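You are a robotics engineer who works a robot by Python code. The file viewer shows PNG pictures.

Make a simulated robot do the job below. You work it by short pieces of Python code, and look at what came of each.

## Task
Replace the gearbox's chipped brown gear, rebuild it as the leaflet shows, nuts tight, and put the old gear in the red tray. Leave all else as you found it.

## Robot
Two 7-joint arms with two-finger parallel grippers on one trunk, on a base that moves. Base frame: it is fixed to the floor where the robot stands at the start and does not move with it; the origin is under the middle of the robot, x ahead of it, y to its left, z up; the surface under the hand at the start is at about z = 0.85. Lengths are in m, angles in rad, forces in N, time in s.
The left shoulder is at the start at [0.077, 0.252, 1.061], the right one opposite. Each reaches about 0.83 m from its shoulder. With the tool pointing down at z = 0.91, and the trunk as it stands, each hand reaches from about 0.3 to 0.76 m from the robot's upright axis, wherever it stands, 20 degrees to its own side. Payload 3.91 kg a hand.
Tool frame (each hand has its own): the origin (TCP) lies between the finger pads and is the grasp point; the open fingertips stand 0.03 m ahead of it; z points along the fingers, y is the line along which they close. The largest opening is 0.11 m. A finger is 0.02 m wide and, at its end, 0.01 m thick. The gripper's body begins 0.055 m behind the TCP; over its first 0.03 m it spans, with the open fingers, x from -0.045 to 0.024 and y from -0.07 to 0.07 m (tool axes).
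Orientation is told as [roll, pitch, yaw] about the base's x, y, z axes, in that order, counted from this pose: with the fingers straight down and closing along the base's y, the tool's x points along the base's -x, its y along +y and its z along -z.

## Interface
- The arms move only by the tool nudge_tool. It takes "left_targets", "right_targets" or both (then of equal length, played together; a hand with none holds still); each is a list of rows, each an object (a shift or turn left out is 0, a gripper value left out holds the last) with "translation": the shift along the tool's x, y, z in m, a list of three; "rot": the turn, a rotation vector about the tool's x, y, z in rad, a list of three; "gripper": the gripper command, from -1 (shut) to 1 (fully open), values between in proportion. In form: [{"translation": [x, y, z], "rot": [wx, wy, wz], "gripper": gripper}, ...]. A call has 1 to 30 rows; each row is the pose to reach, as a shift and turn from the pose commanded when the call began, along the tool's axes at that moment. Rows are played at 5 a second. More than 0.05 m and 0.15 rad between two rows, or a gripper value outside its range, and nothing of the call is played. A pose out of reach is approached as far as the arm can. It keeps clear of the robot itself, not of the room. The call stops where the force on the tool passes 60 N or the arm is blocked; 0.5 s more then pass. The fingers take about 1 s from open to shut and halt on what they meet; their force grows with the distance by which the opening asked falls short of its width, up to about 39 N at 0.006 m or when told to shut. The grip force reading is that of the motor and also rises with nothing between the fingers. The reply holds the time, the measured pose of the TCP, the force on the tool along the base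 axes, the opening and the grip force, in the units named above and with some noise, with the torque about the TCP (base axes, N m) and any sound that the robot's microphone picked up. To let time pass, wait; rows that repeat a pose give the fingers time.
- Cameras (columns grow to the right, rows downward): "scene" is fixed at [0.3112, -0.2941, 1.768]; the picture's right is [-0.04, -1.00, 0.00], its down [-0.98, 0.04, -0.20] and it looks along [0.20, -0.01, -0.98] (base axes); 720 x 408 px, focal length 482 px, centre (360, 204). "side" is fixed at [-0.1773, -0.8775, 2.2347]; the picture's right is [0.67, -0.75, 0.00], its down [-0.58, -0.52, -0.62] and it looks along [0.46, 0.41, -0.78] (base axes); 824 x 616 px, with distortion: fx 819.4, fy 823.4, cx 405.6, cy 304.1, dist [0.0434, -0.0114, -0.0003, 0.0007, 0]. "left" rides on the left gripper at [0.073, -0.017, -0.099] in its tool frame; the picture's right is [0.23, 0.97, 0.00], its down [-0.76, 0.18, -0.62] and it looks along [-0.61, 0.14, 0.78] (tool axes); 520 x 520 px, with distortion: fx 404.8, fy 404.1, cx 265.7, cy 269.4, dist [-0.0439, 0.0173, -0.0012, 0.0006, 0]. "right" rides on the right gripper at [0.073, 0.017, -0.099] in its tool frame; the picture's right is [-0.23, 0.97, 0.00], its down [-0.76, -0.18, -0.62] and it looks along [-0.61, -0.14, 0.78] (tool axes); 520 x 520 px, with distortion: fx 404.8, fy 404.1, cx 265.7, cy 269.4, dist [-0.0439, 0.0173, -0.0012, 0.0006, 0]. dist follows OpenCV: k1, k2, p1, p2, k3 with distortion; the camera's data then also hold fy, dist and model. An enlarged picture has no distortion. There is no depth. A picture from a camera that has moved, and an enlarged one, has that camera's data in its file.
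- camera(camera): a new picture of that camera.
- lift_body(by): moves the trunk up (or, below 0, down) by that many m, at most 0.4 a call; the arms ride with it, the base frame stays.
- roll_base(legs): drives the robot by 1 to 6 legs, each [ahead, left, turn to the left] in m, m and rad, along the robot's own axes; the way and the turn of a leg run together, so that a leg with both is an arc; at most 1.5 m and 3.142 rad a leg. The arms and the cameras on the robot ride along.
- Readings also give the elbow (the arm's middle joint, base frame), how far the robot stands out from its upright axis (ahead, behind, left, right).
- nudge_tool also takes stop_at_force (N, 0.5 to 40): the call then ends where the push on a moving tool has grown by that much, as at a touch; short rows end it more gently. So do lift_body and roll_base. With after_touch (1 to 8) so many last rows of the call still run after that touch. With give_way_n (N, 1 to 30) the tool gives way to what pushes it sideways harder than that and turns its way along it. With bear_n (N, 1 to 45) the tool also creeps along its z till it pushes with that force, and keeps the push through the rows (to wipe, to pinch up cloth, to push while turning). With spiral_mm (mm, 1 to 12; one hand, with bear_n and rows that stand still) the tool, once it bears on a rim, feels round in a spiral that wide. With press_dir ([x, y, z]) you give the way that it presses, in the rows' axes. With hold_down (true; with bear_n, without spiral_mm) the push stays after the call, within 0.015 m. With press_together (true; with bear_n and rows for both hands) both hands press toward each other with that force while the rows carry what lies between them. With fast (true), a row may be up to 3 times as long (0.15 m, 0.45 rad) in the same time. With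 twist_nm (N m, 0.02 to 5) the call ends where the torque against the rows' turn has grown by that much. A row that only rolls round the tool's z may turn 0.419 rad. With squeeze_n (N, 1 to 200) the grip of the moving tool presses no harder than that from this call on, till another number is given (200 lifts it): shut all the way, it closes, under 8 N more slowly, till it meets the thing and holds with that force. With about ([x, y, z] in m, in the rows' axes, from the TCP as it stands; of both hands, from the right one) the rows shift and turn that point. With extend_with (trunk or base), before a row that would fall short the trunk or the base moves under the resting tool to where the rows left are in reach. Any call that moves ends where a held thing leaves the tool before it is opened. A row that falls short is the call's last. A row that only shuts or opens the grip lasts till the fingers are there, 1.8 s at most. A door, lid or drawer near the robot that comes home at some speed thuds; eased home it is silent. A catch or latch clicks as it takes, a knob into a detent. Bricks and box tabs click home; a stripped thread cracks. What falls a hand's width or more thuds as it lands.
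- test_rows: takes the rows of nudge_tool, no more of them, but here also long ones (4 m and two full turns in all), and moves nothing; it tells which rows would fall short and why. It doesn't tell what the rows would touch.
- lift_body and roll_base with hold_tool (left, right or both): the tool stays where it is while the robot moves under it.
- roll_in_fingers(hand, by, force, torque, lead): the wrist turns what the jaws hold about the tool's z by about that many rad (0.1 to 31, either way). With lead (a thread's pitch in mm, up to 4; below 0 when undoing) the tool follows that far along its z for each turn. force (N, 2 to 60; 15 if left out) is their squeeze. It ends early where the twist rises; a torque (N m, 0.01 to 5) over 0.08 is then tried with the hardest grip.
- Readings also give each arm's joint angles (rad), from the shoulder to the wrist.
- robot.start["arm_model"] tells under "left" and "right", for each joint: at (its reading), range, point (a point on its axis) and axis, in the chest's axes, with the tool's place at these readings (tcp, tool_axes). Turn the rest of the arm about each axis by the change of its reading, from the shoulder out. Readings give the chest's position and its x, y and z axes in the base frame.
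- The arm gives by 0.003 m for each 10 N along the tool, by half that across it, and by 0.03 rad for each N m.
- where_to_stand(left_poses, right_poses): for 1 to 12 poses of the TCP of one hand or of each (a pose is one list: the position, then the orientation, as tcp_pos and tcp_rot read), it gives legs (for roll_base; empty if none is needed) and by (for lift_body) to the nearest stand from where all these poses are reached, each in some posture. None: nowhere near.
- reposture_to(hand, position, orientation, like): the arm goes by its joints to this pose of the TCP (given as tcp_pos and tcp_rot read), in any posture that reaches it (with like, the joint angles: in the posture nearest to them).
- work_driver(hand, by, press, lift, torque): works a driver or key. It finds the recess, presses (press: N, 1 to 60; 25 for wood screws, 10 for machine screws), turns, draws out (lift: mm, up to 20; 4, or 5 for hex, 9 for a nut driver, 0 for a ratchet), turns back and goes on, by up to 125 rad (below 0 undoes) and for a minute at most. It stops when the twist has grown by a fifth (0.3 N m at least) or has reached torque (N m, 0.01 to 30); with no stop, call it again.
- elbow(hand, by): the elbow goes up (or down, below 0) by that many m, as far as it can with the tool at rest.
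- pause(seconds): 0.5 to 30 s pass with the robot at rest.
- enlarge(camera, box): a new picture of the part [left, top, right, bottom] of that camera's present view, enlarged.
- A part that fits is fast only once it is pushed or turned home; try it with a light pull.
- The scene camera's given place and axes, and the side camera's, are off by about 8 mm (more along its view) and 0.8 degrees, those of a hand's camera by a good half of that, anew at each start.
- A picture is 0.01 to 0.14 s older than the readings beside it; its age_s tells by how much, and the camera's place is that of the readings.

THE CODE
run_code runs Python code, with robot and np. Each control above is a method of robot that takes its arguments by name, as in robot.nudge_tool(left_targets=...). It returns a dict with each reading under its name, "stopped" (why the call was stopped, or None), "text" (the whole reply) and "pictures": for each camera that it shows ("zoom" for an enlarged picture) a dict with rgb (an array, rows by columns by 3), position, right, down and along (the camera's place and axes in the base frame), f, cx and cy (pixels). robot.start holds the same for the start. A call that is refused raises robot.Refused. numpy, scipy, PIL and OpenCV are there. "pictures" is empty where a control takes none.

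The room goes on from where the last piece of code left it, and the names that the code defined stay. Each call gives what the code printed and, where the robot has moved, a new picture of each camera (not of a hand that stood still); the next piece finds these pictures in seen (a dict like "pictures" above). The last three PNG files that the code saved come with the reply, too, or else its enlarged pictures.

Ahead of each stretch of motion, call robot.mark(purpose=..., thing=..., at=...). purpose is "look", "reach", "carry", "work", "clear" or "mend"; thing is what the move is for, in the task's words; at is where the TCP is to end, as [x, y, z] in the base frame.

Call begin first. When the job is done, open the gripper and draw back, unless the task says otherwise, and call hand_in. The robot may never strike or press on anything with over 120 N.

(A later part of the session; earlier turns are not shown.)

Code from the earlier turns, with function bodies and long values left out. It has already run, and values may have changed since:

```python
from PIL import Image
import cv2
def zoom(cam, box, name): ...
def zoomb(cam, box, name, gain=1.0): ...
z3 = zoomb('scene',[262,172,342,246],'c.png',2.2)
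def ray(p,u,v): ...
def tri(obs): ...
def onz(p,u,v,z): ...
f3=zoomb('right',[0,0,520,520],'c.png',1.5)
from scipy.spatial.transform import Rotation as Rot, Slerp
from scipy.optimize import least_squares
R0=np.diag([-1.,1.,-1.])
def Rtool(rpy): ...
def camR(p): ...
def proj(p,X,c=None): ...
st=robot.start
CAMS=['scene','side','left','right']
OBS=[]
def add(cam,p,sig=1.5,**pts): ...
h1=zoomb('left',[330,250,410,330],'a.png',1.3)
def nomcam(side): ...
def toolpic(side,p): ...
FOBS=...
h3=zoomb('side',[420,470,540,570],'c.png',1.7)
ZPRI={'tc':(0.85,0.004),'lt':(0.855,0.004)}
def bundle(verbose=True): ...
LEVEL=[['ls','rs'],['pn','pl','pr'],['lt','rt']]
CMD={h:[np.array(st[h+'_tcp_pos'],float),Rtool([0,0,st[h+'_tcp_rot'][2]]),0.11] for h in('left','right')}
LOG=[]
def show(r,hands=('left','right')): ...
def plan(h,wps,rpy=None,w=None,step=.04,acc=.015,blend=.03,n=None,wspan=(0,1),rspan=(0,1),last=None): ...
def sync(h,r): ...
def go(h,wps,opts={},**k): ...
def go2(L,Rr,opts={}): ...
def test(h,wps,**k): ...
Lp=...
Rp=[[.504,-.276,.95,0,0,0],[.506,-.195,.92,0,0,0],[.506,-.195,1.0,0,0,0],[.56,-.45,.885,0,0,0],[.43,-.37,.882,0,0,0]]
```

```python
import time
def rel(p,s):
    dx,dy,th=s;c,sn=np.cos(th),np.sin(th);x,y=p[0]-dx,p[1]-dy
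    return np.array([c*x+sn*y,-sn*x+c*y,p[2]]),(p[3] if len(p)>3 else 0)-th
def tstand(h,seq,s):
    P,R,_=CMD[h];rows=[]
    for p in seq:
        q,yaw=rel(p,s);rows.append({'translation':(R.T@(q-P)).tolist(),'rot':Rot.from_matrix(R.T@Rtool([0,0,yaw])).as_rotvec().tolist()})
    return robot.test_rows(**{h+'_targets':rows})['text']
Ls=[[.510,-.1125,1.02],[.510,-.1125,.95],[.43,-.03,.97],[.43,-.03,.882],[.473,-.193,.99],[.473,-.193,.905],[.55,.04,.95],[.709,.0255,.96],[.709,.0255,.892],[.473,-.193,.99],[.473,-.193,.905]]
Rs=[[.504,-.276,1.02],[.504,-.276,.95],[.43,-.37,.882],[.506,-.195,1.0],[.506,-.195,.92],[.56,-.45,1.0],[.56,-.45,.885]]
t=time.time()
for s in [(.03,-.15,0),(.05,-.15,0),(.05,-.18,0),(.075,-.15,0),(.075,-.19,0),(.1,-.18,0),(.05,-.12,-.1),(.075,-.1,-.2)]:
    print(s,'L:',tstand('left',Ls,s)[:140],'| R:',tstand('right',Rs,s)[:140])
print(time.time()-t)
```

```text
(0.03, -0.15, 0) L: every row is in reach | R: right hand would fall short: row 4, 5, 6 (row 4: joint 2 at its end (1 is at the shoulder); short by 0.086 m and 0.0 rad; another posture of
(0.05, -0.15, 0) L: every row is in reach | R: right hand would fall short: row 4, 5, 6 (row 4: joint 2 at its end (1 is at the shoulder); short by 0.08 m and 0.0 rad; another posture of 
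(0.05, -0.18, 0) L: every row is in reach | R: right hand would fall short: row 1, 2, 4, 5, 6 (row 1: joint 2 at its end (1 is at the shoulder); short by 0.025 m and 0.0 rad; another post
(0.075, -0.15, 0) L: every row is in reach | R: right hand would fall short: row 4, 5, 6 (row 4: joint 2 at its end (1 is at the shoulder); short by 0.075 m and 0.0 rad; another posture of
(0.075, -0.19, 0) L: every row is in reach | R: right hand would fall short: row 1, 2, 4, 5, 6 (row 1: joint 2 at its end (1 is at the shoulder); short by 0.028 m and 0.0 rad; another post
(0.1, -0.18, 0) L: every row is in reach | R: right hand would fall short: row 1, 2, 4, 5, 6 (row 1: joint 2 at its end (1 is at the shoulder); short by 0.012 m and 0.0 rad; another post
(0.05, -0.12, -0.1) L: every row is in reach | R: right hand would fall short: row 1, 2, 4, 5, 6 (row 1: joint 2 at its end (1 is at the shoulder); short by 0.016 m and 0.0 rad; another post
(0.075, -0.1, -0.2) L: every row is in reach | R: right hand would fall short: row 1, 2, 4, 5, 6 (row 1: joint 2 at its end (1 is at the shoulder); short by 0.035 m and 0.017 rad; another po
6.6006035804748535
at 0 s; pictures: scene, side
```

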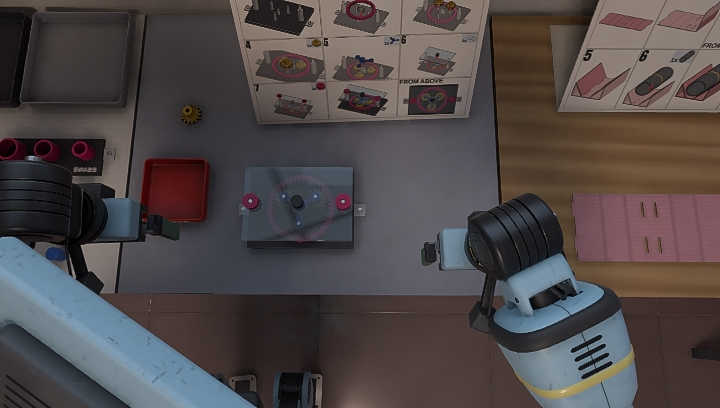

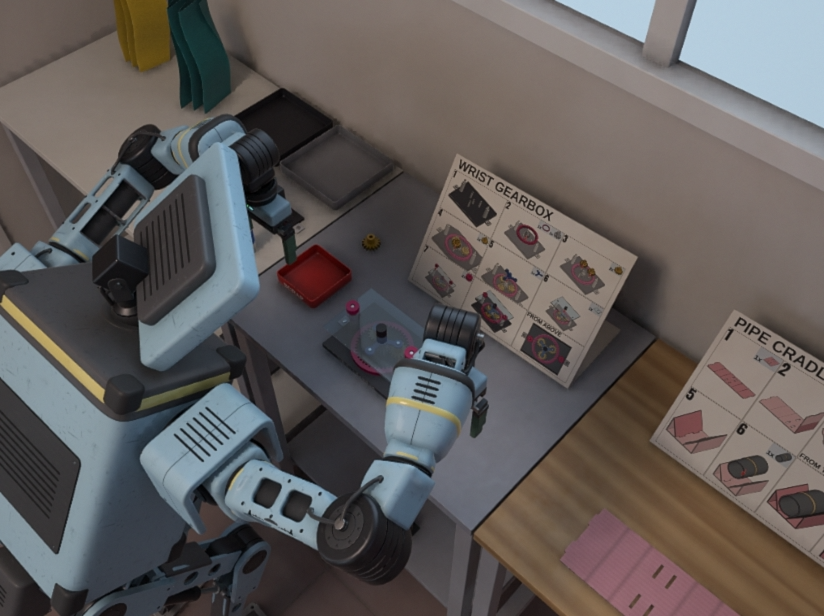

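```python
AM=st['arm_model']
def fk(h,q,r=st):
    m=AM[h];T=np.eye(4);pts=[]
    for i in range(7):
        a=np.array(m['axis'][i]);p=np.array(m['point'][i]);pts.append((T@np.r_[p,1])[:3])
        Rr=Rot.from_rotvec(a/np.linalg.norm(a)*(q[i]-m['at'][i])).as_matrix();A=np.eye(4);A[:3,:3]=Rr;A[:3,3]=p-Rr@p;T=T@A
    Cx=np.array(r['chest axes']).T;c=np.array(r['chest position'])
    return c+Cx@(T@np.r_[m['tcp'],1])[:3],Cx@T[:3,:3]@np.array(m['tool_axes']).T,c+np.array(pts)@Cx.T
def ik(h,P,R,q0,r=st):
    lo,hi=np.array(AM[h]['range']).T
    def f(q):
        p,Rr,_=fk(h,q,r);return np.r_[(p-P)*100,Rot.from_matrix(Rr.T@R).as_rotvec()*30,(q-q0)*.05]
    s=least_squares(f,np.clip(q0,lo+.01,hi-.01),bounds=(lo,hi));return s.x,np.abs(s.fun[:6]).max()
q0=np.array(st['right_joint angles']);print(fk('right',q0))
s=(.04,-.16,0)
tg,_=rel([.504,-.276,1.06],s)
for like in([2.4,.5,-1.16,1.8,1.88,-1.8,1.2],[2.4,.5,1.16,1.8,1.88,-1.8,1.2],[2.0,.6,-1.0,1.9,1.9,-1.8,1.2],[2.8,.7,-1.6,1.9,1.7,-1.5,1.2]):
    q,e=ik('right',tg,R0,np.array(like));print(like,q,e,'elbow',fk('right',q)[2][3])
    for t in np.linspace(0,1,7):
        p,Rr,pts=fk('right',q0+(q-q0)*t);print('   ',p+[s[0],s[1],0],Rr[:,2],pts[3])
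for p in Rs:
    q,e=ik('right',rel(p,s)[0],R0,np.array([2.4,.5,-1.16,1.8,1.88,-1.6,1.2]));print(p,q,round(e,3))
```

```text
(array([ 0.3877, -0.4568,  1.0926]), array([[-1.    ,  0.0012,  0.0015],
       [ 0.0012,  1.    , -0.0003],
       [-0.0015, -0.0003, -1.    ]]), array([[ 0.0779, -0.182 ,  1.0607],
       [ 0.0779, -0.252 ,  1.0607],
       [ 0.077 , -0.3429,  1.1021],
       [ 0.103 , -0.5507,  1.2083],
       [ 0.1992, -0.5377,  1.242 ],
       [ 0.3874, -0.4568,  1.2826],
       [ 0.3875, -0.4568,  1.2275]]))
[2.4, 0.5, -1.16, 1.8, 1.88, -1.8, 1.2] [ 2.3737  0.5108 -1.2925  1.7751  1.8705 -1.9054  1.3447] 1.2059214949234895e-05 elbow [ 0.3717 -0.3895  1.1407]
    [ 0.4277 -0.6168  1.0926] [ 0.0015 -0.0003 -1.    ] [ 0.103  -0.5507  1.2083]
    [ 0.4188 -0.642   1.0484] [ 0.038   0.2156 -0.9758] [ 0.087  -0.5791  1.1283]
    [ 0.4408 -0.6146  1.0052] [ 0.0276  0.3981 -0.917 ] [ 0.1186 -0.5836  1.0542]
    [ 0.479  -0.5444  0.988 ] [-0.0386  0.49   -0.8709] [ 0.1866 -0.564   1.0108]
    [ 0.5091 -0.4502  1.0013] [-0.1157  0.4528 -0.8841] [ 0.2685 -0.5223  1.0131]
    [ 0.5161 -0.3542  1.0311] [-0.123   0.2797 -0.9522] [ 0.3375 -0.4624  1.0611]
    [ 0.504 -0.276  1.06 ] [ 0.  0. -1.] [ 0.3717 -0.3895  1.1407]
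[2.4, 0.5, 1.16, 1.8, 1.88, -1.8, 1.2] [ 2.2689  0.4774 -1.1553  1.7751  1.8032 -2.0071  1.3746] 0.00023062302173912532 elbow [ 0.3817 -0.3805  1.1139]
    [ 0.4277 -0.6168  1.0926] [ 0.0015 -0.0003 -1.    ] [ 0.103  -0.5507  1.2083]
    [ 0.4179 -0.6433  1.0483] [ 0.0297  0.2041 -0.9785] [ 0.0885 -0.5793  1.1271]
    [ 0.438  -0.6187  1.0038] [ 0.0143  0.3773 -0.926 ] [ 0.1198 -0.5833  1.051 ]
    [ 0.4754 -0.552   0.9839] [-0.0504  0.4649 -0.884 ] [ 0.187  -0.5626  1.0036]
    [ 0.5072 -0.4597  0.9952] [-0.1228  0.4296 -0.8947] [ 0.2693 -0.519   0.9997]
    [ 0.5169 -0.3619  1.0264] [-0.1264  0.2649 -0.956 ] [ 0.3413 -0.4565  1.0405]
    [ 0.504 -0.276  1.06 ] [ 0.  0. -1.] [ 0.3817 -0.3805  1.1139]
[2.0, 0.6, -1.0, 1.9, 1.9, -1.8, 1.2] [ 2.2689  0.4774 -1.1553  1.7751  1.8032 -2.0071  1.3746] 3.811422528999306e-05 elbow [ 0.3817 -0.3805  1.1139]
    [ 0.4277 -0.6168  1.0926] [ 0.0015 -0.0003 -1.    ] [ 0.103  -0.5507  1.2083]
    [ 0.4179 -0.6433  1.0483] [ 0.0297  0.2041 -0.9785] [ 0.0885 -0.5793  1.1271]
    [ 0.438  -0.6187  1.0038] [ 0.0143  0.3773 -0.926 ] [ 0.1198 -0.5833  1.051 ]
    [ 0.4754 -0.552   0.9839] [-0.0504  0.4649 -0.884 ] [ 0.187  -0.5626  1.0036]
    [ 0.5072 -0.4597  0.9952] [-0.1228  0.4296 -0.8947] [ 0.2693 -0.519   0.9997]
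    [ 0.5169 -0.3619  1.0264] [-0.1264  0.2649 -0.956 ] [ 0.3413 -0.4565  1.0405]
    [ 0.504 -0.276  1.06 ] [ 0.  0. -1.] [ 0.3817 -0.3805  1.1139]
[2.8, 0.7, -1.6, 1.9, 1.7, -1.5, 1.2] [ 2.6532  0.535  -1.6507  1.7751  2.0446 -1.6632  1.2441] 3.878121572182073e-05 elbow [ 0.341 -0.396  1.208]
    [ 0.4277 -0.6168  1.0926] [ 0.0015 -0.0003 -1.    ] [ 0.103  -0.5507  1.2083]
    [ 0.4214 -0.6381  1.0468] [ 0.0571  0.254  -0.9655] [ 0.0841 -0.5791  1.1283]
    [ 0.449  -0.6004  1.0062] [ 0.053   0.4644 -0.8841] [ 0.1188 -0.5836  1.0568]
    [ 0.4886 -0.5179  0.9966] [-0.0259  0.5644 -0.8252] [ 0.1915 -0.564   1.0237]
    [ 0.5122 -0.4172  1.0152] [-0.1192  0.5144 -0.8493] [ 0.2726 -0.523   1.0439]
    [ 0.5118 -0.3283  1.0405] [-0.1283  0.3135 -0.9409] [ 0.3299 -0.4651  1.1125]
    [ 0.504 -0.276  1.06 ] [ 0.  0. -1.] [ 0.341 -0.396  1.208]
[0.504, -0.276, 1.02] [ 2.355   0.5445 -1.3861  1.8408  1.8386 -1.8029  1.3453] 0.0
[0.504, -0.276, 0.95] [ 2.2415  0.5723 -1.4559  1.919   1.7151 -1.7016  1.3612] 0.0
[0.43, -0.37, 0.882] [ 2.0949  0.9436 -1.4853  2.3069  1.5892 -1.6259  1.3626] 0.0
[0.506, -0.195, 1.0] [ 2.344   0.3239 -1.4347  1.7217  1.8003 -1.7379  1.4305] 0.0
[0.506, -0.195, 0.92] [ 2.2134  0.3431 -1.5152  1.7909  1.661  -1.6344  1.4526] 0.0
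[0.56, -0.45, 1.0] [ 2.2782  0.8944 -1.378   1.7255  1.7113 -1.8563  0.8599] 0.0
[0.56, -0.45, 0.885] [ 2.1059  0.9417 -1.4901  1.8055  1.5675 -1.6305  0.8629] 0.0
at 0 s; pictures: none, as the robot has not moved
```

```python
robot.mark(purpose='reach',thing='left nut of the gearbox',at=[.510,-.1125,.951])
r=robot.roll_base(legs=[[.04,-.15,0]])
print(r['text'])
for h in('left','right'): sync(h,r)
LOG.append(r)
a1=zoomb('left',[0,0,360,360],'a.png',1.5)
a2=zoomb('left',[190,80,390,280],'b.png',1.5)
a3=zoomb('left',[40,60,260,280],'c.png',1.5)
```

```text
time_s: 2.3
left_tcp_pos: [0.4726, -0.13, 1.11]
left_tcp_rot: [0.001, 0.0, 0.001]
left_contact_force: [-0.8, -0.1, 0.2]
left_moment: [-0.01, 0.02, 0.03]
left_gripper_width: 0.11
left_grasp_force: 0.0
left_joint angles: [2.402, 0.206, -1.157, 1.616, 1.881, -2.011, 1.538]
left_elbow: [0.437, 0.1448, 1.1604]
right_tcp_pos: [0.4263, -0.6069, 1.0933]
right_tcp_rot: [0.0, 0.0, -0.001]
right_contact_force: [-0.8, 0.0, 0.9]
right_moment: [0.0, -0.01, -0.04]
right_gripper_width: 0.11
right_grasp_force: 0.0
right_joint angles: [0.586, 1.998, 0.339, 1.855, 2.091, -1.765, 0.407]
right_elbow: [0.1399, -0.6959, 1.2095]
trunk travel left (down, up): [-0.324, 0.19]
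robot x, y, heading: [0.0431, -0.1477, -0.001]
stands out: [0.486, 0.312, 0.362, 0.627]
chest position: [0.1004, -0.1497, 1.0721]
chest axes: [[0.845, -0.0012, -0.5347], [0.0015, 1.0, 0.0003], [0.5347, -0.001, 0.845]]
at 2 s; pictures: scene, right, left, side, a.png, b.png, c.png
```

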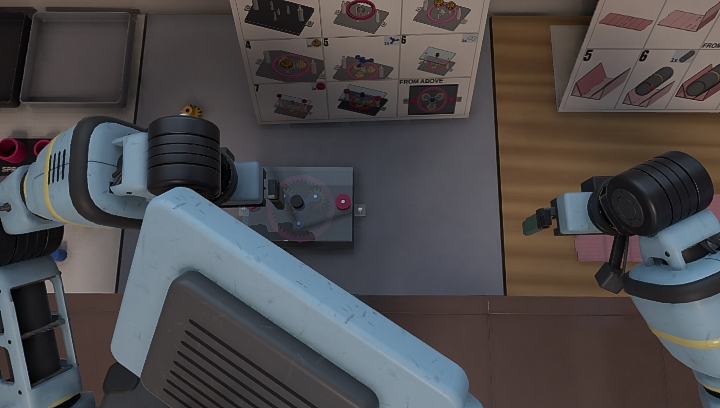

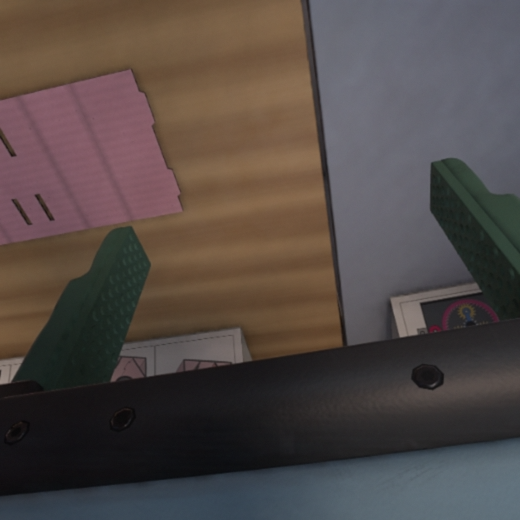

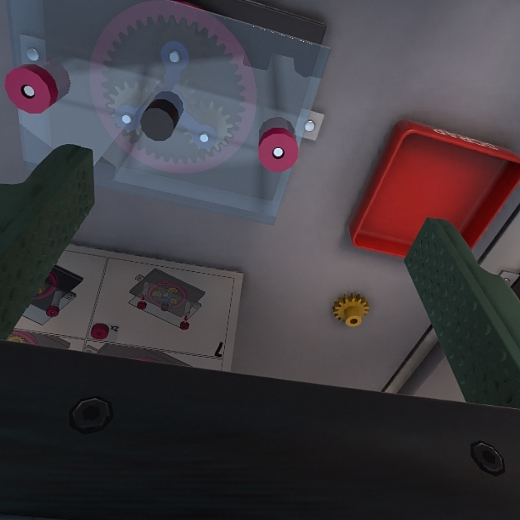

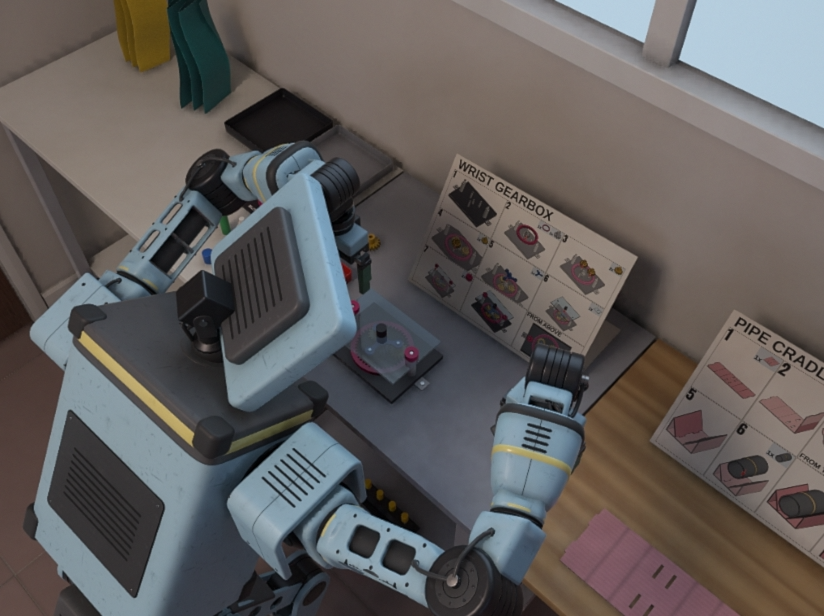

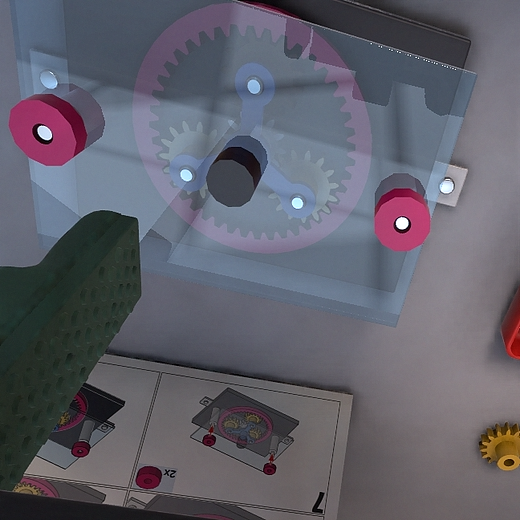

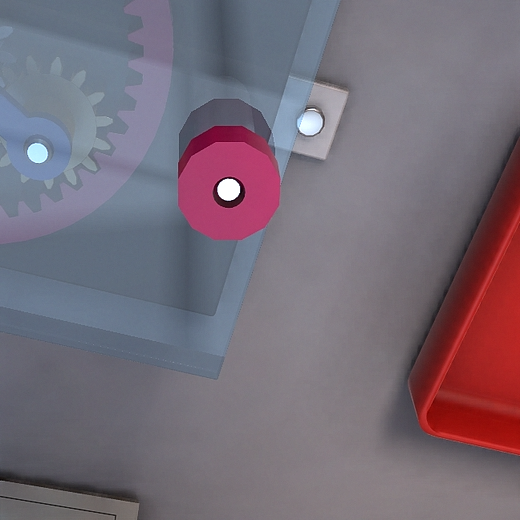

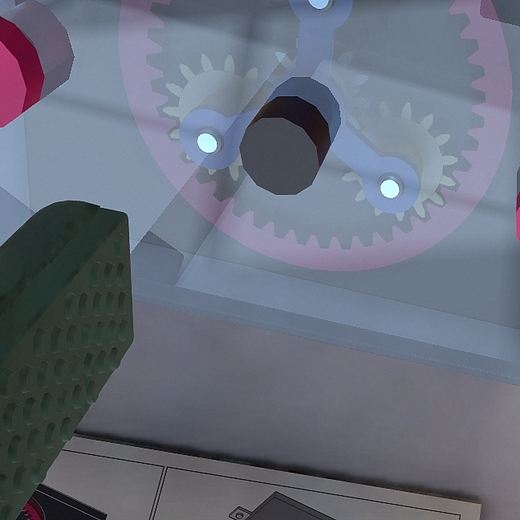

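```python
def blob(p,u,v,tol=45,rad=40):
    im=cv2.GaussianBlur(p['rgb'],(3,3),0).astype(int);u,v=int(u),int(v)
    m=(np.abs(im-np.median(im[v-1:v+2,u-1:u+2].reshape(-1,3),0)).max(2)<tol).astype(np.uint8)
    yy,xx=np.mgrid[:m.shape[0],:m.shape[1]];m[(xx-u)**2+(yy-v)**2>rad**2]=0
    n,l=cv2.connectedComponents(m);ys,xs=np.nonzero(l==l[v,u]);print('blob',(u,v),'->',round(xs.mean(),1),round(ys.mean(),1),len(xs))
    return xs.mean()+.5,ys.mean()+.5
add('left',a1,sig=.8,rs=blob(a1,44,132),pn=blob(a1,254,86,30),pr=blob(a1,186,175),pl=blob(a1,297,203),ls=blob(a1,401,223),lt=(447,186),rt=(49,80),spare=(509,462))
add('left',a2,ls=blob(a2,228,189),pl=blob(a2,37,152),lt=(310,123))
add('left',a3,pr=blob(a3,206,143),pl=blob(a3,390,188),knob=(279,156))
add('scene',z3,rt=(681,207))
C,X=bundle()
b1=zoomb('side',[335,300,450,400],'a.png',1.7)
b2=zoomb('left',[235,100,322,187],'b.png',1.5)
b3=zoomb('left',[308,268,395,355],'c.png',1.5)
print(a1['position'])
```

```text
blob (44, 132) -> 44.3 132.5 144
blob (254, 86) -> 253.4 86.3 135
blob (186, 175) -> 185.6 175.0 105
blob (297, 203) -> 296.9 202.9 98
blob (401, 223) -> 401.8 222.8 101
blob (228, 189) -> 228.3 189.1 363
blob (37, 152) -> 37.1 152.7 319
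blob (206, 143) -> 206.5 142.7 282
blob (390, 188) -> 389.4 188.6 257
scene [ 0.0044 -0.0065  0.01    0.0131 -0.0024 -0.0107]
side [-0.0012  0.0015  0.0184 -0.0015 -0.0033  0.0046]
left [ 0.0008 -0.0021  0.013  -0.0013 -0.0014  0.0116]
right [-0.0049 -0.0027 -0.0027 -0.0011 -0.0002  0.005 ]
knob [ 0.5066 -0.1941  0.9362] [0.0011 0.001  0.0017]
ls [ 0.51   -0.1122  0.931 ] [0.0011 0.0009 0.0015]
lt [ 0.5112 -0.0824  0.8569] [0.0013 0.0011 0.0017]
pl [ 0.5249 -0.1654  0.8964] [0.0012 0.001  0.0015]
pn [ 0.4732 -0.1925  0.8964] [0.0011 0.001  0.0015]
pr [ 0.5227 -0.2236  0.8964] [0.0012 0.0011 0.0015]
rs [ 0.5038 -0.2753  0.931 ] [0.0011 0.0012 0.0015]
rt [ 0.5028 -0.3053  0.8569] [0.0013 0.0015 0.0018]
spare [0.7075 0.0256 0.8765] [0.0022 0.0014 0.0022]
sw [0.6326 0.184  0.8556] [0.0029 0.0026 0.0039]
tc [ 0.3341 -0.5643  0.8498] [0.0015 0.0018 0.0034]
cost 14.805261922944595
[ 0.3989 -0.1479  1.2089]
at 2 s; pictures: a.png, b.png, c.png
```

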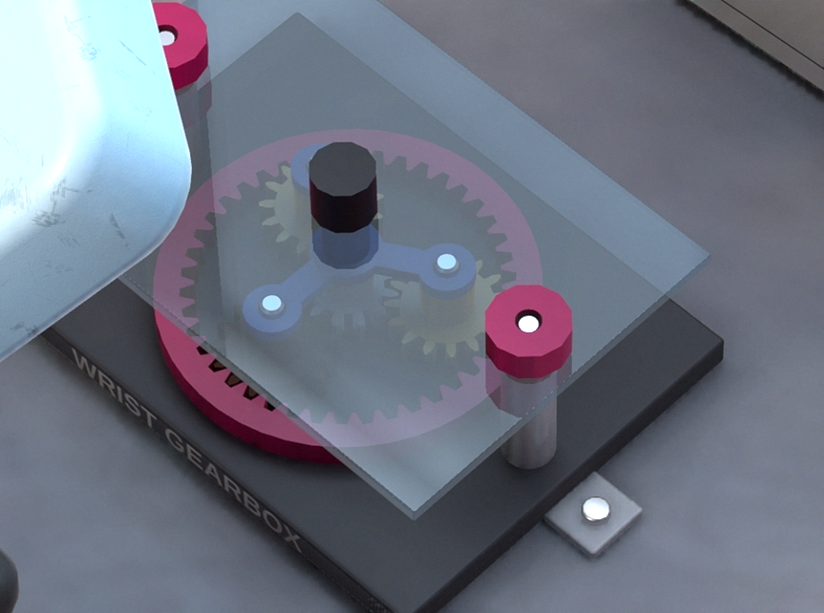

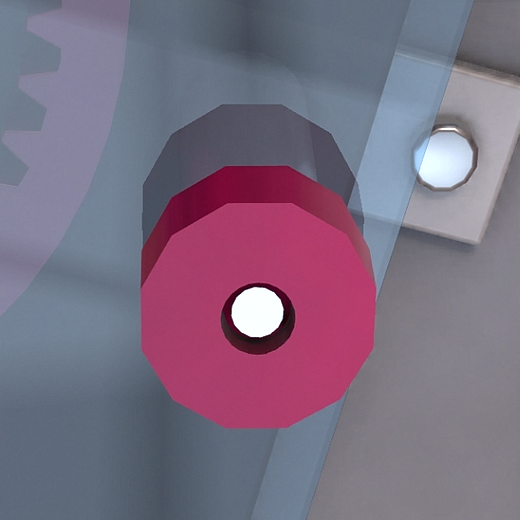

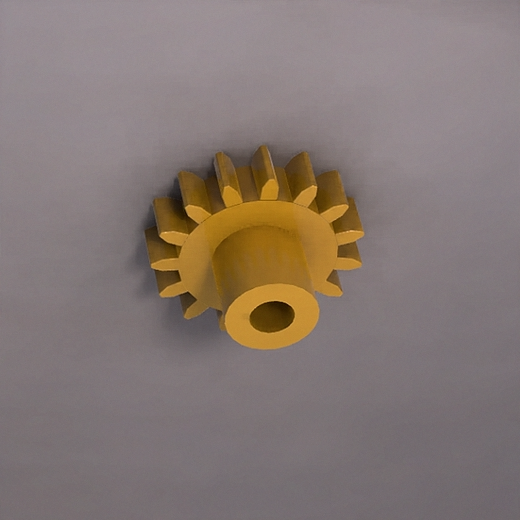

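```python
add('side',b1,rs=(528,324),knob=(342,168),pn=(271.5,303),pr=(447,262),rt=(596,508))
add('left',b2,sig=2,ls=blob(b2,257,312));add('left',b3,sig=2,spare=(272,317))
C,X=bundle()
def cor(cam,p):
    c=C[cam];R=camR(p);q=dict(p);R2=R@Rot.from_rotvec(c[3:]).as_matrix()
    q.update(position=np.array(p['position'])+R@c[:3],right=R2[:,0],down=R2[:,1],along=R2[:,2]);return q
def zat(p,u,v,xy):
    o,d=ray(p,u,v);t=(np.array(xy[:2])-o[:2])@d[:2]/(d[:2]@d[:2]);return o+t*d
p=cor('left',b2)
top=zat(p,258,316,X['ls']);print('nut top',top)
e=onz(p,228,203,top[2]);print('edge',e,'r',np.linalg.norm(e-top),'bottom',zat(p,228,167,e),'refl',zat(p,223,104,e))
for uv in[(228,203),(289,203),(141,285),(375,287),(227,429),(291,429)]:
    d=onz(p,*uv,top[2])-top;print(np.linalg.norm(d),np.degrees(np.arctan2(d[1],d[0]))%30)
print('hole',np.linalg.norm(onz(p,221,317,top[2])-onz(p,295,317,top[2])),'stud top',np.linalg.norm(onz(p,231,312,top[2])-onz(p,284,312,top[2])))
p=cor('side',b1)
top=zat(p,529,320,X['rs']);print(top);e=onz(p,536,354,top[2]);print(zat(p,536,378,e))
e=onz(p,343,194,X['knob'][2]);print('knob r',np.linalg.norm(e-X['knob']),zat(p,345,231,e))
for uv in[(415,513),(711,254)]:print('cover',onz(p,*uv,.919))
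p=cor('left',b3)
e=onz(p,270,284,X['spare'][2]);print('hub r',np.linalg.norm(e-X['spare']),'hub base',zat(p,258,227,e))
print('hub d',np.linalg.norm(onz(p,225,318,X['spare'][2])-onz(p,319,316,X['spare'][2])),'bore',np.linalg.norm(onz(p,249,318,X['spare'][2])-onz(p,294,316,X['spare'][2])))
zb=zat(p,258,227,e)[2];e=onz(p,271,179,zb);print('tooth',e,np.linalg.norm((e-X['spare'])[:2]),zat(p,264,145,e))
```

```text
blob (257, 312) -> 257.0 311.7 1950
scene [ 0.005  -0.0065  0.0108  0.0131 -0.0033 -0.0107]
side [-0.0013  0.0013  0.0177 -0.0016 -0.0033  0.0042]
left [ 0.0008 -0.0021  0.013  -0.0014 -0.0013  0.0117]
right [-0.0049 -0.0027 -0.0027 -0.0014 -0.0003  0.005 ]
knob [ 0.5064 -0.194   0.9366] [0.0011 0.0009 0.0016]
ls [ 0.51   -0.1122  0.931 ] [0.001  0.0008 0.0015]
lt [ 0.5111 -0.0823  0.8573] [0.0013 0.001  0.0016]
pl [ 0.5249 -0.1653  0.8964] [0.0012 0.0009 0.0015]
pn [ 0.4732 -0.1924  0.8964] [0.001  0.0009 0.0015]
pr [ 0.5226 -0.2236  0.8964] [0.0012 0.001  0.0015]
rs [ 0.5037 -0.2752  0.931 ] [0.0011 0.0011 0.0015]
rt [ 0.5027 -0.305   0.8573] [0.0012 0.0013 0.0016]
spare [0.7072 0.0256 0.8768] [0.0021 0.0013 0.0021]
sw [0.6323 0.1837 0.8563] [0.0028 0.0025 0.0037]
tc [ 0.3342 -0.5645  0.8497] [0.0015 0.0018 0.0034]
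cost 15.439706584506334
nut top [ 0.5099 -0.1119  0.9323]
edge [ 0.4978 -0.1183  0.9323] r 0.013648313240505743 bottom [ 0.4977 -0.1181  0.9208] refl [ 0.4978 -0.1182  0.8986]
0.013648313240505743 27.93733716533123
0.013534795949725597 28.828691230267594
0.013965184505253468 27.136158080295573
0.01376960560512423 26.96846128720638
0.0143900233942205 28.828691230267744
0.014614836867858852 29.287382370038856
hole 0.00854476135190408 stud top 0.006111573709974773
[ 0.5038 -0.2753  0.9329]
[ 0.4957 -0.2854  0.9198]
knob r 0.010006699783125904 [ 0.4993 -0.2011  0.9167]
cover [ 0.4343 -0.2903  0.919 ]
cover [ 0.5684 -0.2953  0.919 ]
hub r 0.009064367410006251 hub base [0.6985 0.0229 0.8615]
hub d 0.017930527330787836 bore 0.00855675300643828
tooth [0.686  0.0209 0.8615] 0.02172798806547123 [0.6858 0.0212 0.8519]
at 2 s; pictures: none, as the robot has not moved
```

```python
CMD['left'][1]=Rtool([0,0,.001]);CMD['right'][1]=Rtool([0,0,0])
robot.mark(purpose='reach',thing='left nut',at=[.510,-.1122,.952])
r=go('left',[[.510,-.1122,1.03],[.510,-.1122,.98]],rpy=[0,0,-.297],w=.045,rspan=(0,.85),wspan=(0,.7))
c1=zoomb('left',[0,0,400,400],'a.png',1.5)
c2=zoomb('left',[160,90,360,290],'b.png',1.8)
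print(c1['position'])
```

```text
t 3.8 stopped: None
  left pos [0.5098, -0.1114, 0.9797] rot [0.002, 0.004, -0.297] F [0.6, -0.2, 0.6] M [0.0, 0.02, 0.0] w 0.0447 gf 0.0 cmd [ 0.51   -0.1122  0.98  ]
  > left joints allow a turn about the tool's z of: [4.014, -1.92]
[ 0.4343 -0.109   1.0799]
at 4 s; pictures: scene, left, side, a.png, b.png
```

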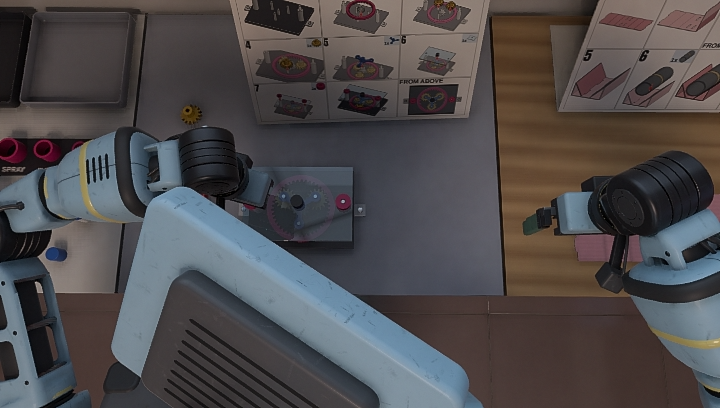

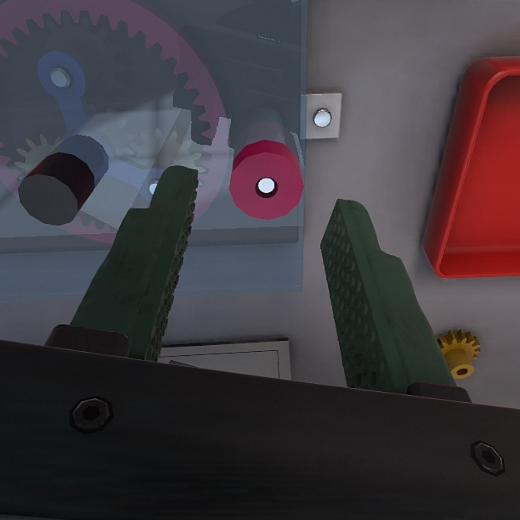

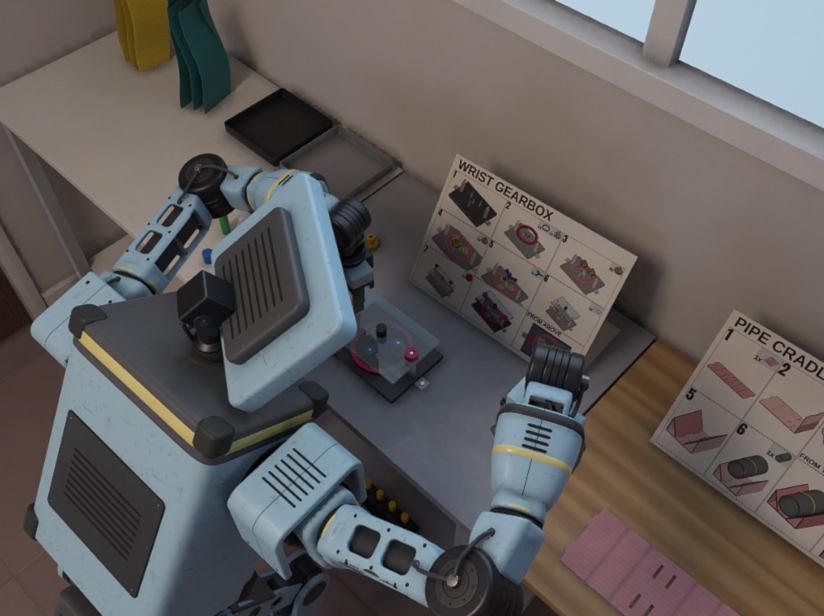

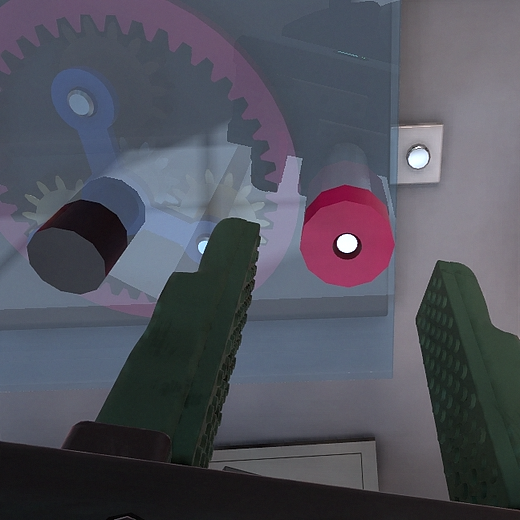

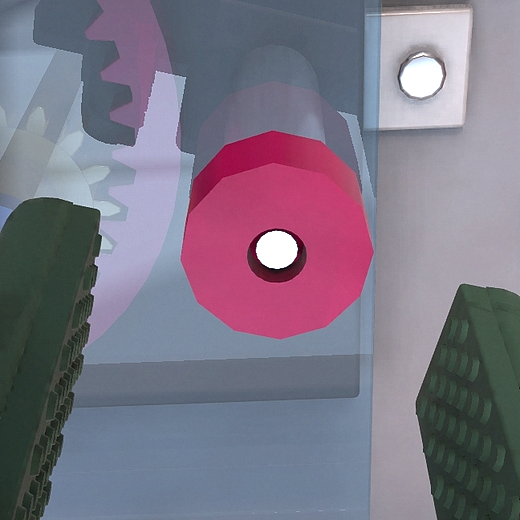

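```python
add('left',c1,sig=.8,ls=blob(c1,347,243),pn=(79,103),lt=(418,158),knob=(68,259))
add('left',c2,ls=blob(c2,277,249),lt=(422,77))
wq=.0448/2
FOBS+=[('left',toolpic('left',c2),[.01,-wq,.03],101,208),('left',toolpic('left',c2),[.01,wq,.03],460,283),('left',toolpic('left',c2),[-.01,wq,.03],414,405)]
def bundle(verbose=True):
    names=sorted({o[2] for o in OBS if len({tuple(q[1]['position']) for q in OBS if q[2]==o[2]})>1})
    X0=np.array([tri([(p,u,v) for c,p,n,u,v,s in OBS if n==m])[0] for m in names])
    keys=sorted({(o[0],tuple(o[1]['position'])) for o in OBS if o[0] in('left','right')})
    nk=len(keys)
    def unpack(x): return dict(zip(CAMS,x[:24].reshape(4,6))),dict(zip(keys,x[24:24+6*nk].reshape(-1,6))),dict(zip(names,x[24+6*nk:-3].reshape(-1,3)))
    def res(x,show=False):
        C,K,X=unpack(x);r=[x[-3:]/np.array([.0005,.001,.0007])]
        for c,p,n,u,v,s in OBS:
            if n in X:
                cc=C[c]+K.get((c,tuple(p['position'])),0)
                e=proj(p,X[n],cc)[0]-[u,v];r.append(e/s)
                if show and np.abs(e/s).max()>1.5:print('  res',c,n,e)
        for c,p,Xt,u,v in FOBS:
            e=proj(p,np.array(Xt)+np.sign(Xt)*x[-3:],C[c])[0]-[u,v];r.append(e/(p['f']/650))
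            if show and np.abs(r[-1]).max()>1.5:print('  fres',c,Xt,e)
        for c in CAMS:
            k=1 if c in('scene','side') else .55
            r+= [C[c][:3]/(np.array([.008,.008,.02])*k),C[c][3:]/(.014*k)]
        for k in K.values(): r+=[k[:3]/.0005,k[3:]/.0012]
        for n,(z,s) in ZPRI.items():
            if n in X:r.append([(X[n][2]-z)/s])
        for grp in LEVEL:
            for n in grp[1:]:
                if n in X and grp[0] in X: r.append([(X[n][2]-X[grp[0]][2])/.0002])
        return np.concatenate(r)
    s=least_squares(res,np.concatenate([np.zeros(24+6*nk),X0.ravel(),np.zeros(3)]),x_scale=.001,method='lm')
    C,K,X=unpack(s.x);res(s.x,True)
    sd=np.sqrt(np.diag(np.linalg.inv(s.jac.T@s.jac)));Cs,_,Xs=unpack(sd)
    if verbose:
        for c in CAMS:print(c,C[c])
        for n in names:print(n,X[n],Xs[n])
        print('cost',s.cost,'finger',s.x[-3:])
    return C,X
C,X=bundle()
def tcor(h,p): return cor(h,toolpic(h,p))
def intool(h,p,Xw,u,v):
    # place of a seen point in the tool frame, at the range that its world place gives
    o,d=ray(tcor(h,p),u,v);return o+d*np.linalg.norm(Xw-cor(h,p)['position'])
print('stud in tool',intool('left',c2,X['ls'],277,249.5))
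print(LOG[-1]['text'])
```

```text
blob (347, 243) -> 346.6 243.0 270
blob (277, 249) -> 276.3 249.3 1167
  fres left [-0.01, -0.055, 0.03] [-0.4274 -4.4218]
scene [ 0.0057 -0.0067  0.0084  0.0122 -0.0033 -0.0103]
side [ 0.0001  0.0031  0.0157 -0.0008 -0.0042  0.0047]
left [ 0.0007 -0.0015  0.0116  0.0011 -0.0006  0.0117]
right [-0.0048 -0.0023 -0.0043 -0.0002 -0.0012  0.0048]
knob [ 0.5062 -0.1941  0.9352] [0.0007 0.0006 0.0012]
ls [ 0.5095 -0.1124  0.9311] [0.0007 0.0004 0.0013]
lt [ 0.5105 -0.0825  0.8574] [0.0009 0.0006 0.0014]
pl [ 0.5242 -0.1656  0.8966] [0.0008 0.0006 0.0013]
pn [ 0.4725 -0.1928  0.8965] [0.0007 0.0006 0.0013]
pr [ 0.522  -0.224   0.8965] [0.0008 0.0007 0.0013]
rs [ 0.5031 -0.2758  0.9311] [0.0008 0.0008 0.0013]
rt [ 0.5019 -0.3057  0.8574] [0.0009 0.0009 0.0014]
spare [0.7072 0.0259 0.8763] [0.0016 0.0009 0.0018]
sw [0.6326 0.1849 0.855 ] [0.0024 0.0021 0.0033]
tc [ 0.3333 -0.5652  0.8493] [0.0014 0.0016 0.0032]
cost 18.515693089708776 finger [-0.0001  0.0006 -0.0001]
stud in tool [-0.0003  0.0014  0.0495]
time_s: 3.8
left_tcp_pos: [0.5098, -0.1114, 0.9797]
left_tcp_rot: [0.002, 0.004, -0.297]
left_contact_force: [0.6, -0.2, 0.6]
left_moment: [0.0, 0.02, 0.0]
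left_gripper_width: 0.0447
left_grasp_force: 0.0
left_joint angles: [2.323, 0.335, -1.471, 1.735, 1.777, -1.703, 1.126]
left_elbow: [0.4348, 0.1799, 1.1224]
right_tcp_pos: [0.4263, -0.6068, 1.0935]
right_tcp_rot: [0.0, -0.001, -0.001]
right_contact_force: [-0.6, 0.3, -0.3]
right_moment: [-0.03, 0.02, -0.01]
right_gripper_width: 0.11
right_grasp_force: 0.0
right_joint angles: [0.586, 1.998, 0.34, 1.855, 2.093, -1.766, 0.407]
right_elbow: [0.1417, -0.6984, 1.2043]
left joints allow a turn about the tool's z of: [4.014, -1.92]
trunk travel left (down, up): [-0.324, 0.19]
robot x, y, heading: [0.0432, -0.1479, -0.001]
stands out: [0.517, 0.312, 0.393, 0.627]
chest position: [0.1008, -0.149, 1.0709]
chest axes: [[0.8448, -0.0013, -0.5351], [0.0015, 1.0, -0.0001], [0.5351, -0.0008, 0.8448]]
at 4 s; pictures: none, as the robot has not moved
```

```python
robot.mark(purpose='reach',thing='left nut',at=[.5106,-.1110,.9515])
r=go('left',[[.5106,-.1110,.9515]],acc=.008)
d1=zoomb('left',[170,130,350,310],'a.png',1.6)
u,v=proj(tcor('left',d1),np.array([0,0,.021]))[0];print(u,v)
uv=blob(d1,u,v);e=intool('left',d1,X['ls'],*uv);print('stud in tool',e,d1['position'])
if np.hypot(e[0],e[1])<.001:
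    robot.mark(purpose='work',thing='left nut',at=[.5106,-.1110,.953])
    r=robot.roll_in_fingers(hand='left',by=-6.28,force=20,torque=.8,lead=-1.5);show(r,('left',))
    d2=zoomb('left',[170,130,350,310],'b.png',1.6);print(d2['position'])
```

```text
t 5.0 stopped: None
  left pos [0.5099, -0.1096, 0.9494] rot [0.004, 0.003, -0.294] F [0.8, 0.2, 0.1] M [0.02, 0.02, 0.02] w 0.0447 gf 0.2 cmd [ 0.5106 -0.111   0.9515]
  > left joints allow a turn about the tool's z of: [4.014, -1.92]
269.12081432774926 273.6748304807787
blob (269, 273) -> 265.9 272.0 1957
stud in tool [ 0.0009 -0.0005  0.0197] [ 0.4353 -0.1055  1.0496]
at 5 s; pictures: scene, left, side, a.png
```

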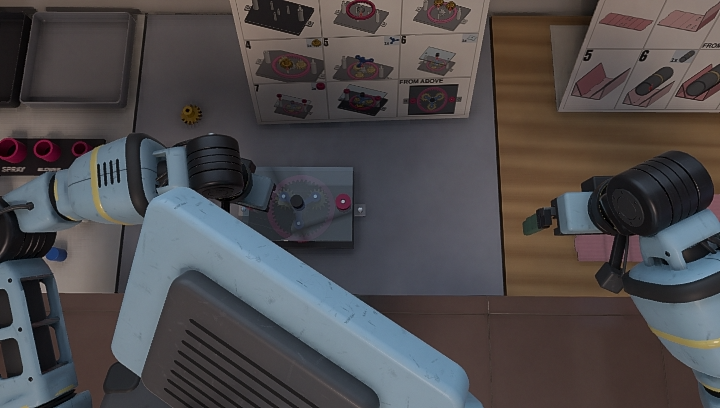

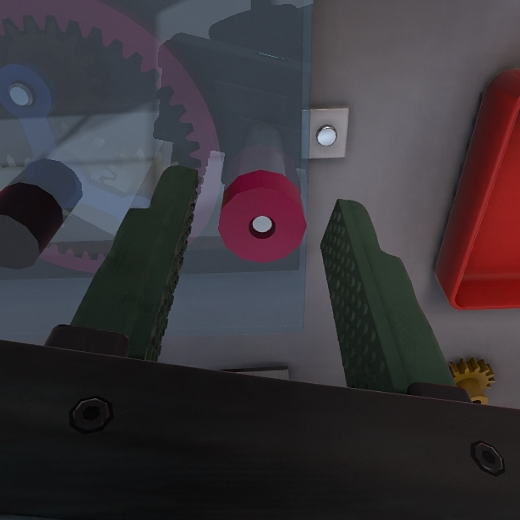

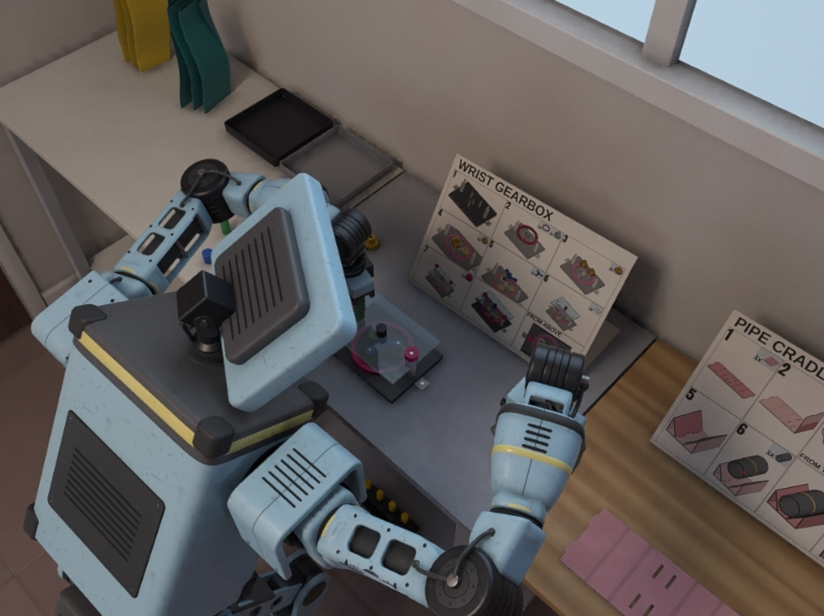

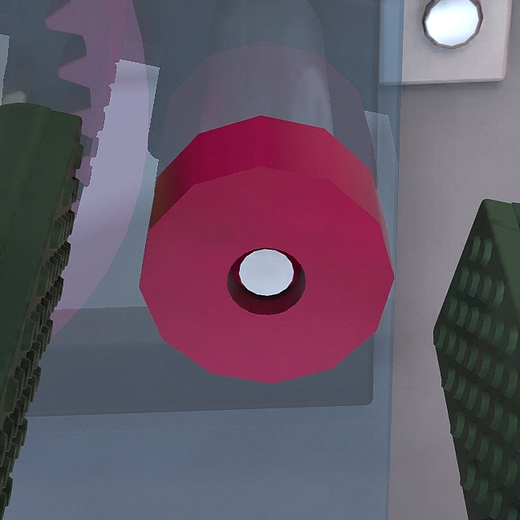

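```python
def circ(P):
    A=np.c_[2*P[:,:2],np.ones(len(P))];s=np.linalg.lstsq(A,(P[:,:2]**2).sum(1),rcond=None)[0];r=np.sqrt(s[2]+s[0]**2+s[1]**2)
    return s[:2],r,np.std(np.linalg.norm(P[:,:2]-s[:2],axis=1)-r)
def circ3(p,uvs,rad,z0):
    P=np.array([onz(p,u,v,z0) for u,v in uvs]);c,r,sd=circ(P);o=np.array(p['position'])
    return o+(np.r_[c,z0]-o)*rad/r,r,sd
print(circ3(tcor('left',d1),[(266,167),(328,181),(376,220),(395,275),(380,330),(333,370),(270,383),(205,374),(157,337),(139,284),(156,226),(204,184)],.014,.0185))
print(circ3(tcor('left',c2),[(274,163),(322,173),(359,205),(373,249),(362,293),(327,326),(279,338),(231,329),(194,298),(181,255),(192,209),(226,176)],.014,.048))
from scipy.ndimage import map_coordinates
from scipy.optimize import minimize
def fitpoly(p,c0,rad,nside=0,ph0=0,search=.0015,arc=None,draw=None,zfree=True):
    # fits a level circle or regular polygon of known radius to the edges in the picture
    im=cv2.GaussianBlur(p['rgb'].astype(np.float32),(0,0),1.0);c=np.array(c0,float);ph=ph0
    def rr(a,ph): return np.ones_like(a) if not nside else np.cos(np.pi/nside)/np.cos((a-ph)%(2*np.pi/nside)-np.pi/nside)
    A=np.radians(np.arange(0,360,3.)) if arc is None else np.radians(np.concatenate([np.arange(a,b,2.) for a,b in arc]))
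    r=rad
    for srch in(search,search/2,search/4):
        pts=[]
        for a in A:
            t=r*rr(np.array([a]),ph)[0]+np.linspace(-srch,srch,61);W=c+np.c_[t*np.cos(a),t*np.sin(a),0*t];uv=proj(p,W)-.5
            if uv.min()<1 or uv[:,0].max()>im.shape[1]-2 or uv[:,1].max()>im.shape[0]-2:continue
            pr=np.stack([map_coordinates(im[...,k],[uv[:,1],uv[:,0]],order=1) for k in range(3)],1)
            g=np.linalg.norm(np.gradient(pr,axis=0),axis=1);wg=np.clip(g-.7*g.max(),0,None)*(np.abs(np.arange(61)-g.argmax())<12);pts.append(wg@W/wg.sum())
        pts=np.array(pts)
        def f(x):
            d=pts[:,:2]-x[:2];return (np.linalg.norm(d,axis=1)-x[2]*rr(np.arctan2(d[:,1],d[:,0]),x[3]))*1e4
        s=least_squares(f,[c[0],c[1],r,ph],loss='cauchy',x_scale=[1e-3,1e-3,1e-3,.1]);c[:2]=s.x[:2];r=s.x[2];ph=s.x[3]
    if draw:
        o=np.clip(p['rgb']*1.5,0,255).astype(np.uint8).copy()
        for u,v in proj(p,pts):cv2.circle(o,(int(u),int(v)),1,(0,255,0),-1)
        Image.fromarray(o).save(draw)
    o=np.array(p['position']);c2_=o+(c-o)*rad/r
    print('fit: at given z',c,'r %.5f'%r,'| by size',c2_,'phase %.1f'%np.degrees(ph),'med err mm %.3f'%(np.median(np.abs(s.fun))/10))
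    return (c2_ if zfree else c),ph
fitpoly(tcor('left',d1),[.0009,-.0005,.0185],.014,12,np.radians(15),draw='a.png')
fitpoly(tcor('left',c2),[0,.0014,.048],.014,12,np.radians(15))
fitpoly(cor('left',b2),[.5095,-.1124,.9325],.014,12,np.radians(-2))
```

```text
(array([ 0.0002, -0.0003,  0.0184]), np.float64(0.014007099738190443), np.float64(0.00018582060580547328))
(array([-0.0007,  0.0015,  0.0483]), np.float64(0.01396978323729058), np.float64(7.422889896249714e-05))
fit: at given z [ 0.0004 -0.0004  0.0185] r 0.01402 | by size [ 0.0005 -0.0004  0.0184] phase 15.3 med err mm 0.013
fit: at given z [-0.0006  0.0015  0.048 ] r 0.01405 | by size [-0.0004  0.0014  0.0475] phase 15.3 med err mm 0.015
fit: at given z [ 0.5096 -0.1118  0.9325] r 0.01403 | by size [ 0.5093 -0.1119  0.9331] phase -2.2 med err mm 0.012
at 5 s; pictures: a.png
```

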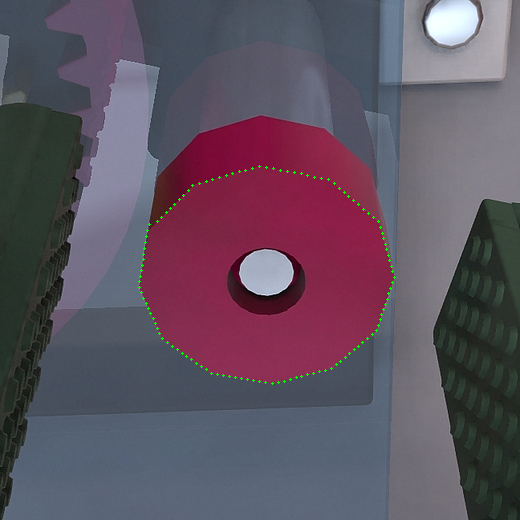

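```python
robot.mark(purpose='work',thing='left nut',at=[.5106,-.1110,.953])
r=robot.roll_in_fingers(hand='left',by=-6.28,force=20,torque=.8,lead=-1.5);show(r,('left',))
d2=zoomb('left',[170,130,350,310],'b.png',1.6);print(d2['position'])
fitpoly(tcor('left',d2),[.0004,-.0004,.0185],.014,12,np.radians(15),search=.002)
d3=zoomb('side',[335,280,435,360],'a.png',1.7)
```

```text
t 23.2 stopped: None
  left pos [0.51, -0.1115, 0.9526] rot [0.002, -0.002, -0.303] F [0.4, -0.2, -0.1] M [-0.01, -0.01, 0.03] w 0.0412 gf 0.0 cmd [ 0.5106 -0.111   0.9515]
  > fingers rolled: -6.283
  > strokes: 4
[ 0.4337 -0.1057  1.0506]
fit: at given z [ 0.0001 -0.0002  0.0185] r 0.01388 | by size [-0.0005 -0.      0.0194] phase 14.8 med err mm 0.016
at 23 s; pictures: scene, left, side, b.png, a.png
```

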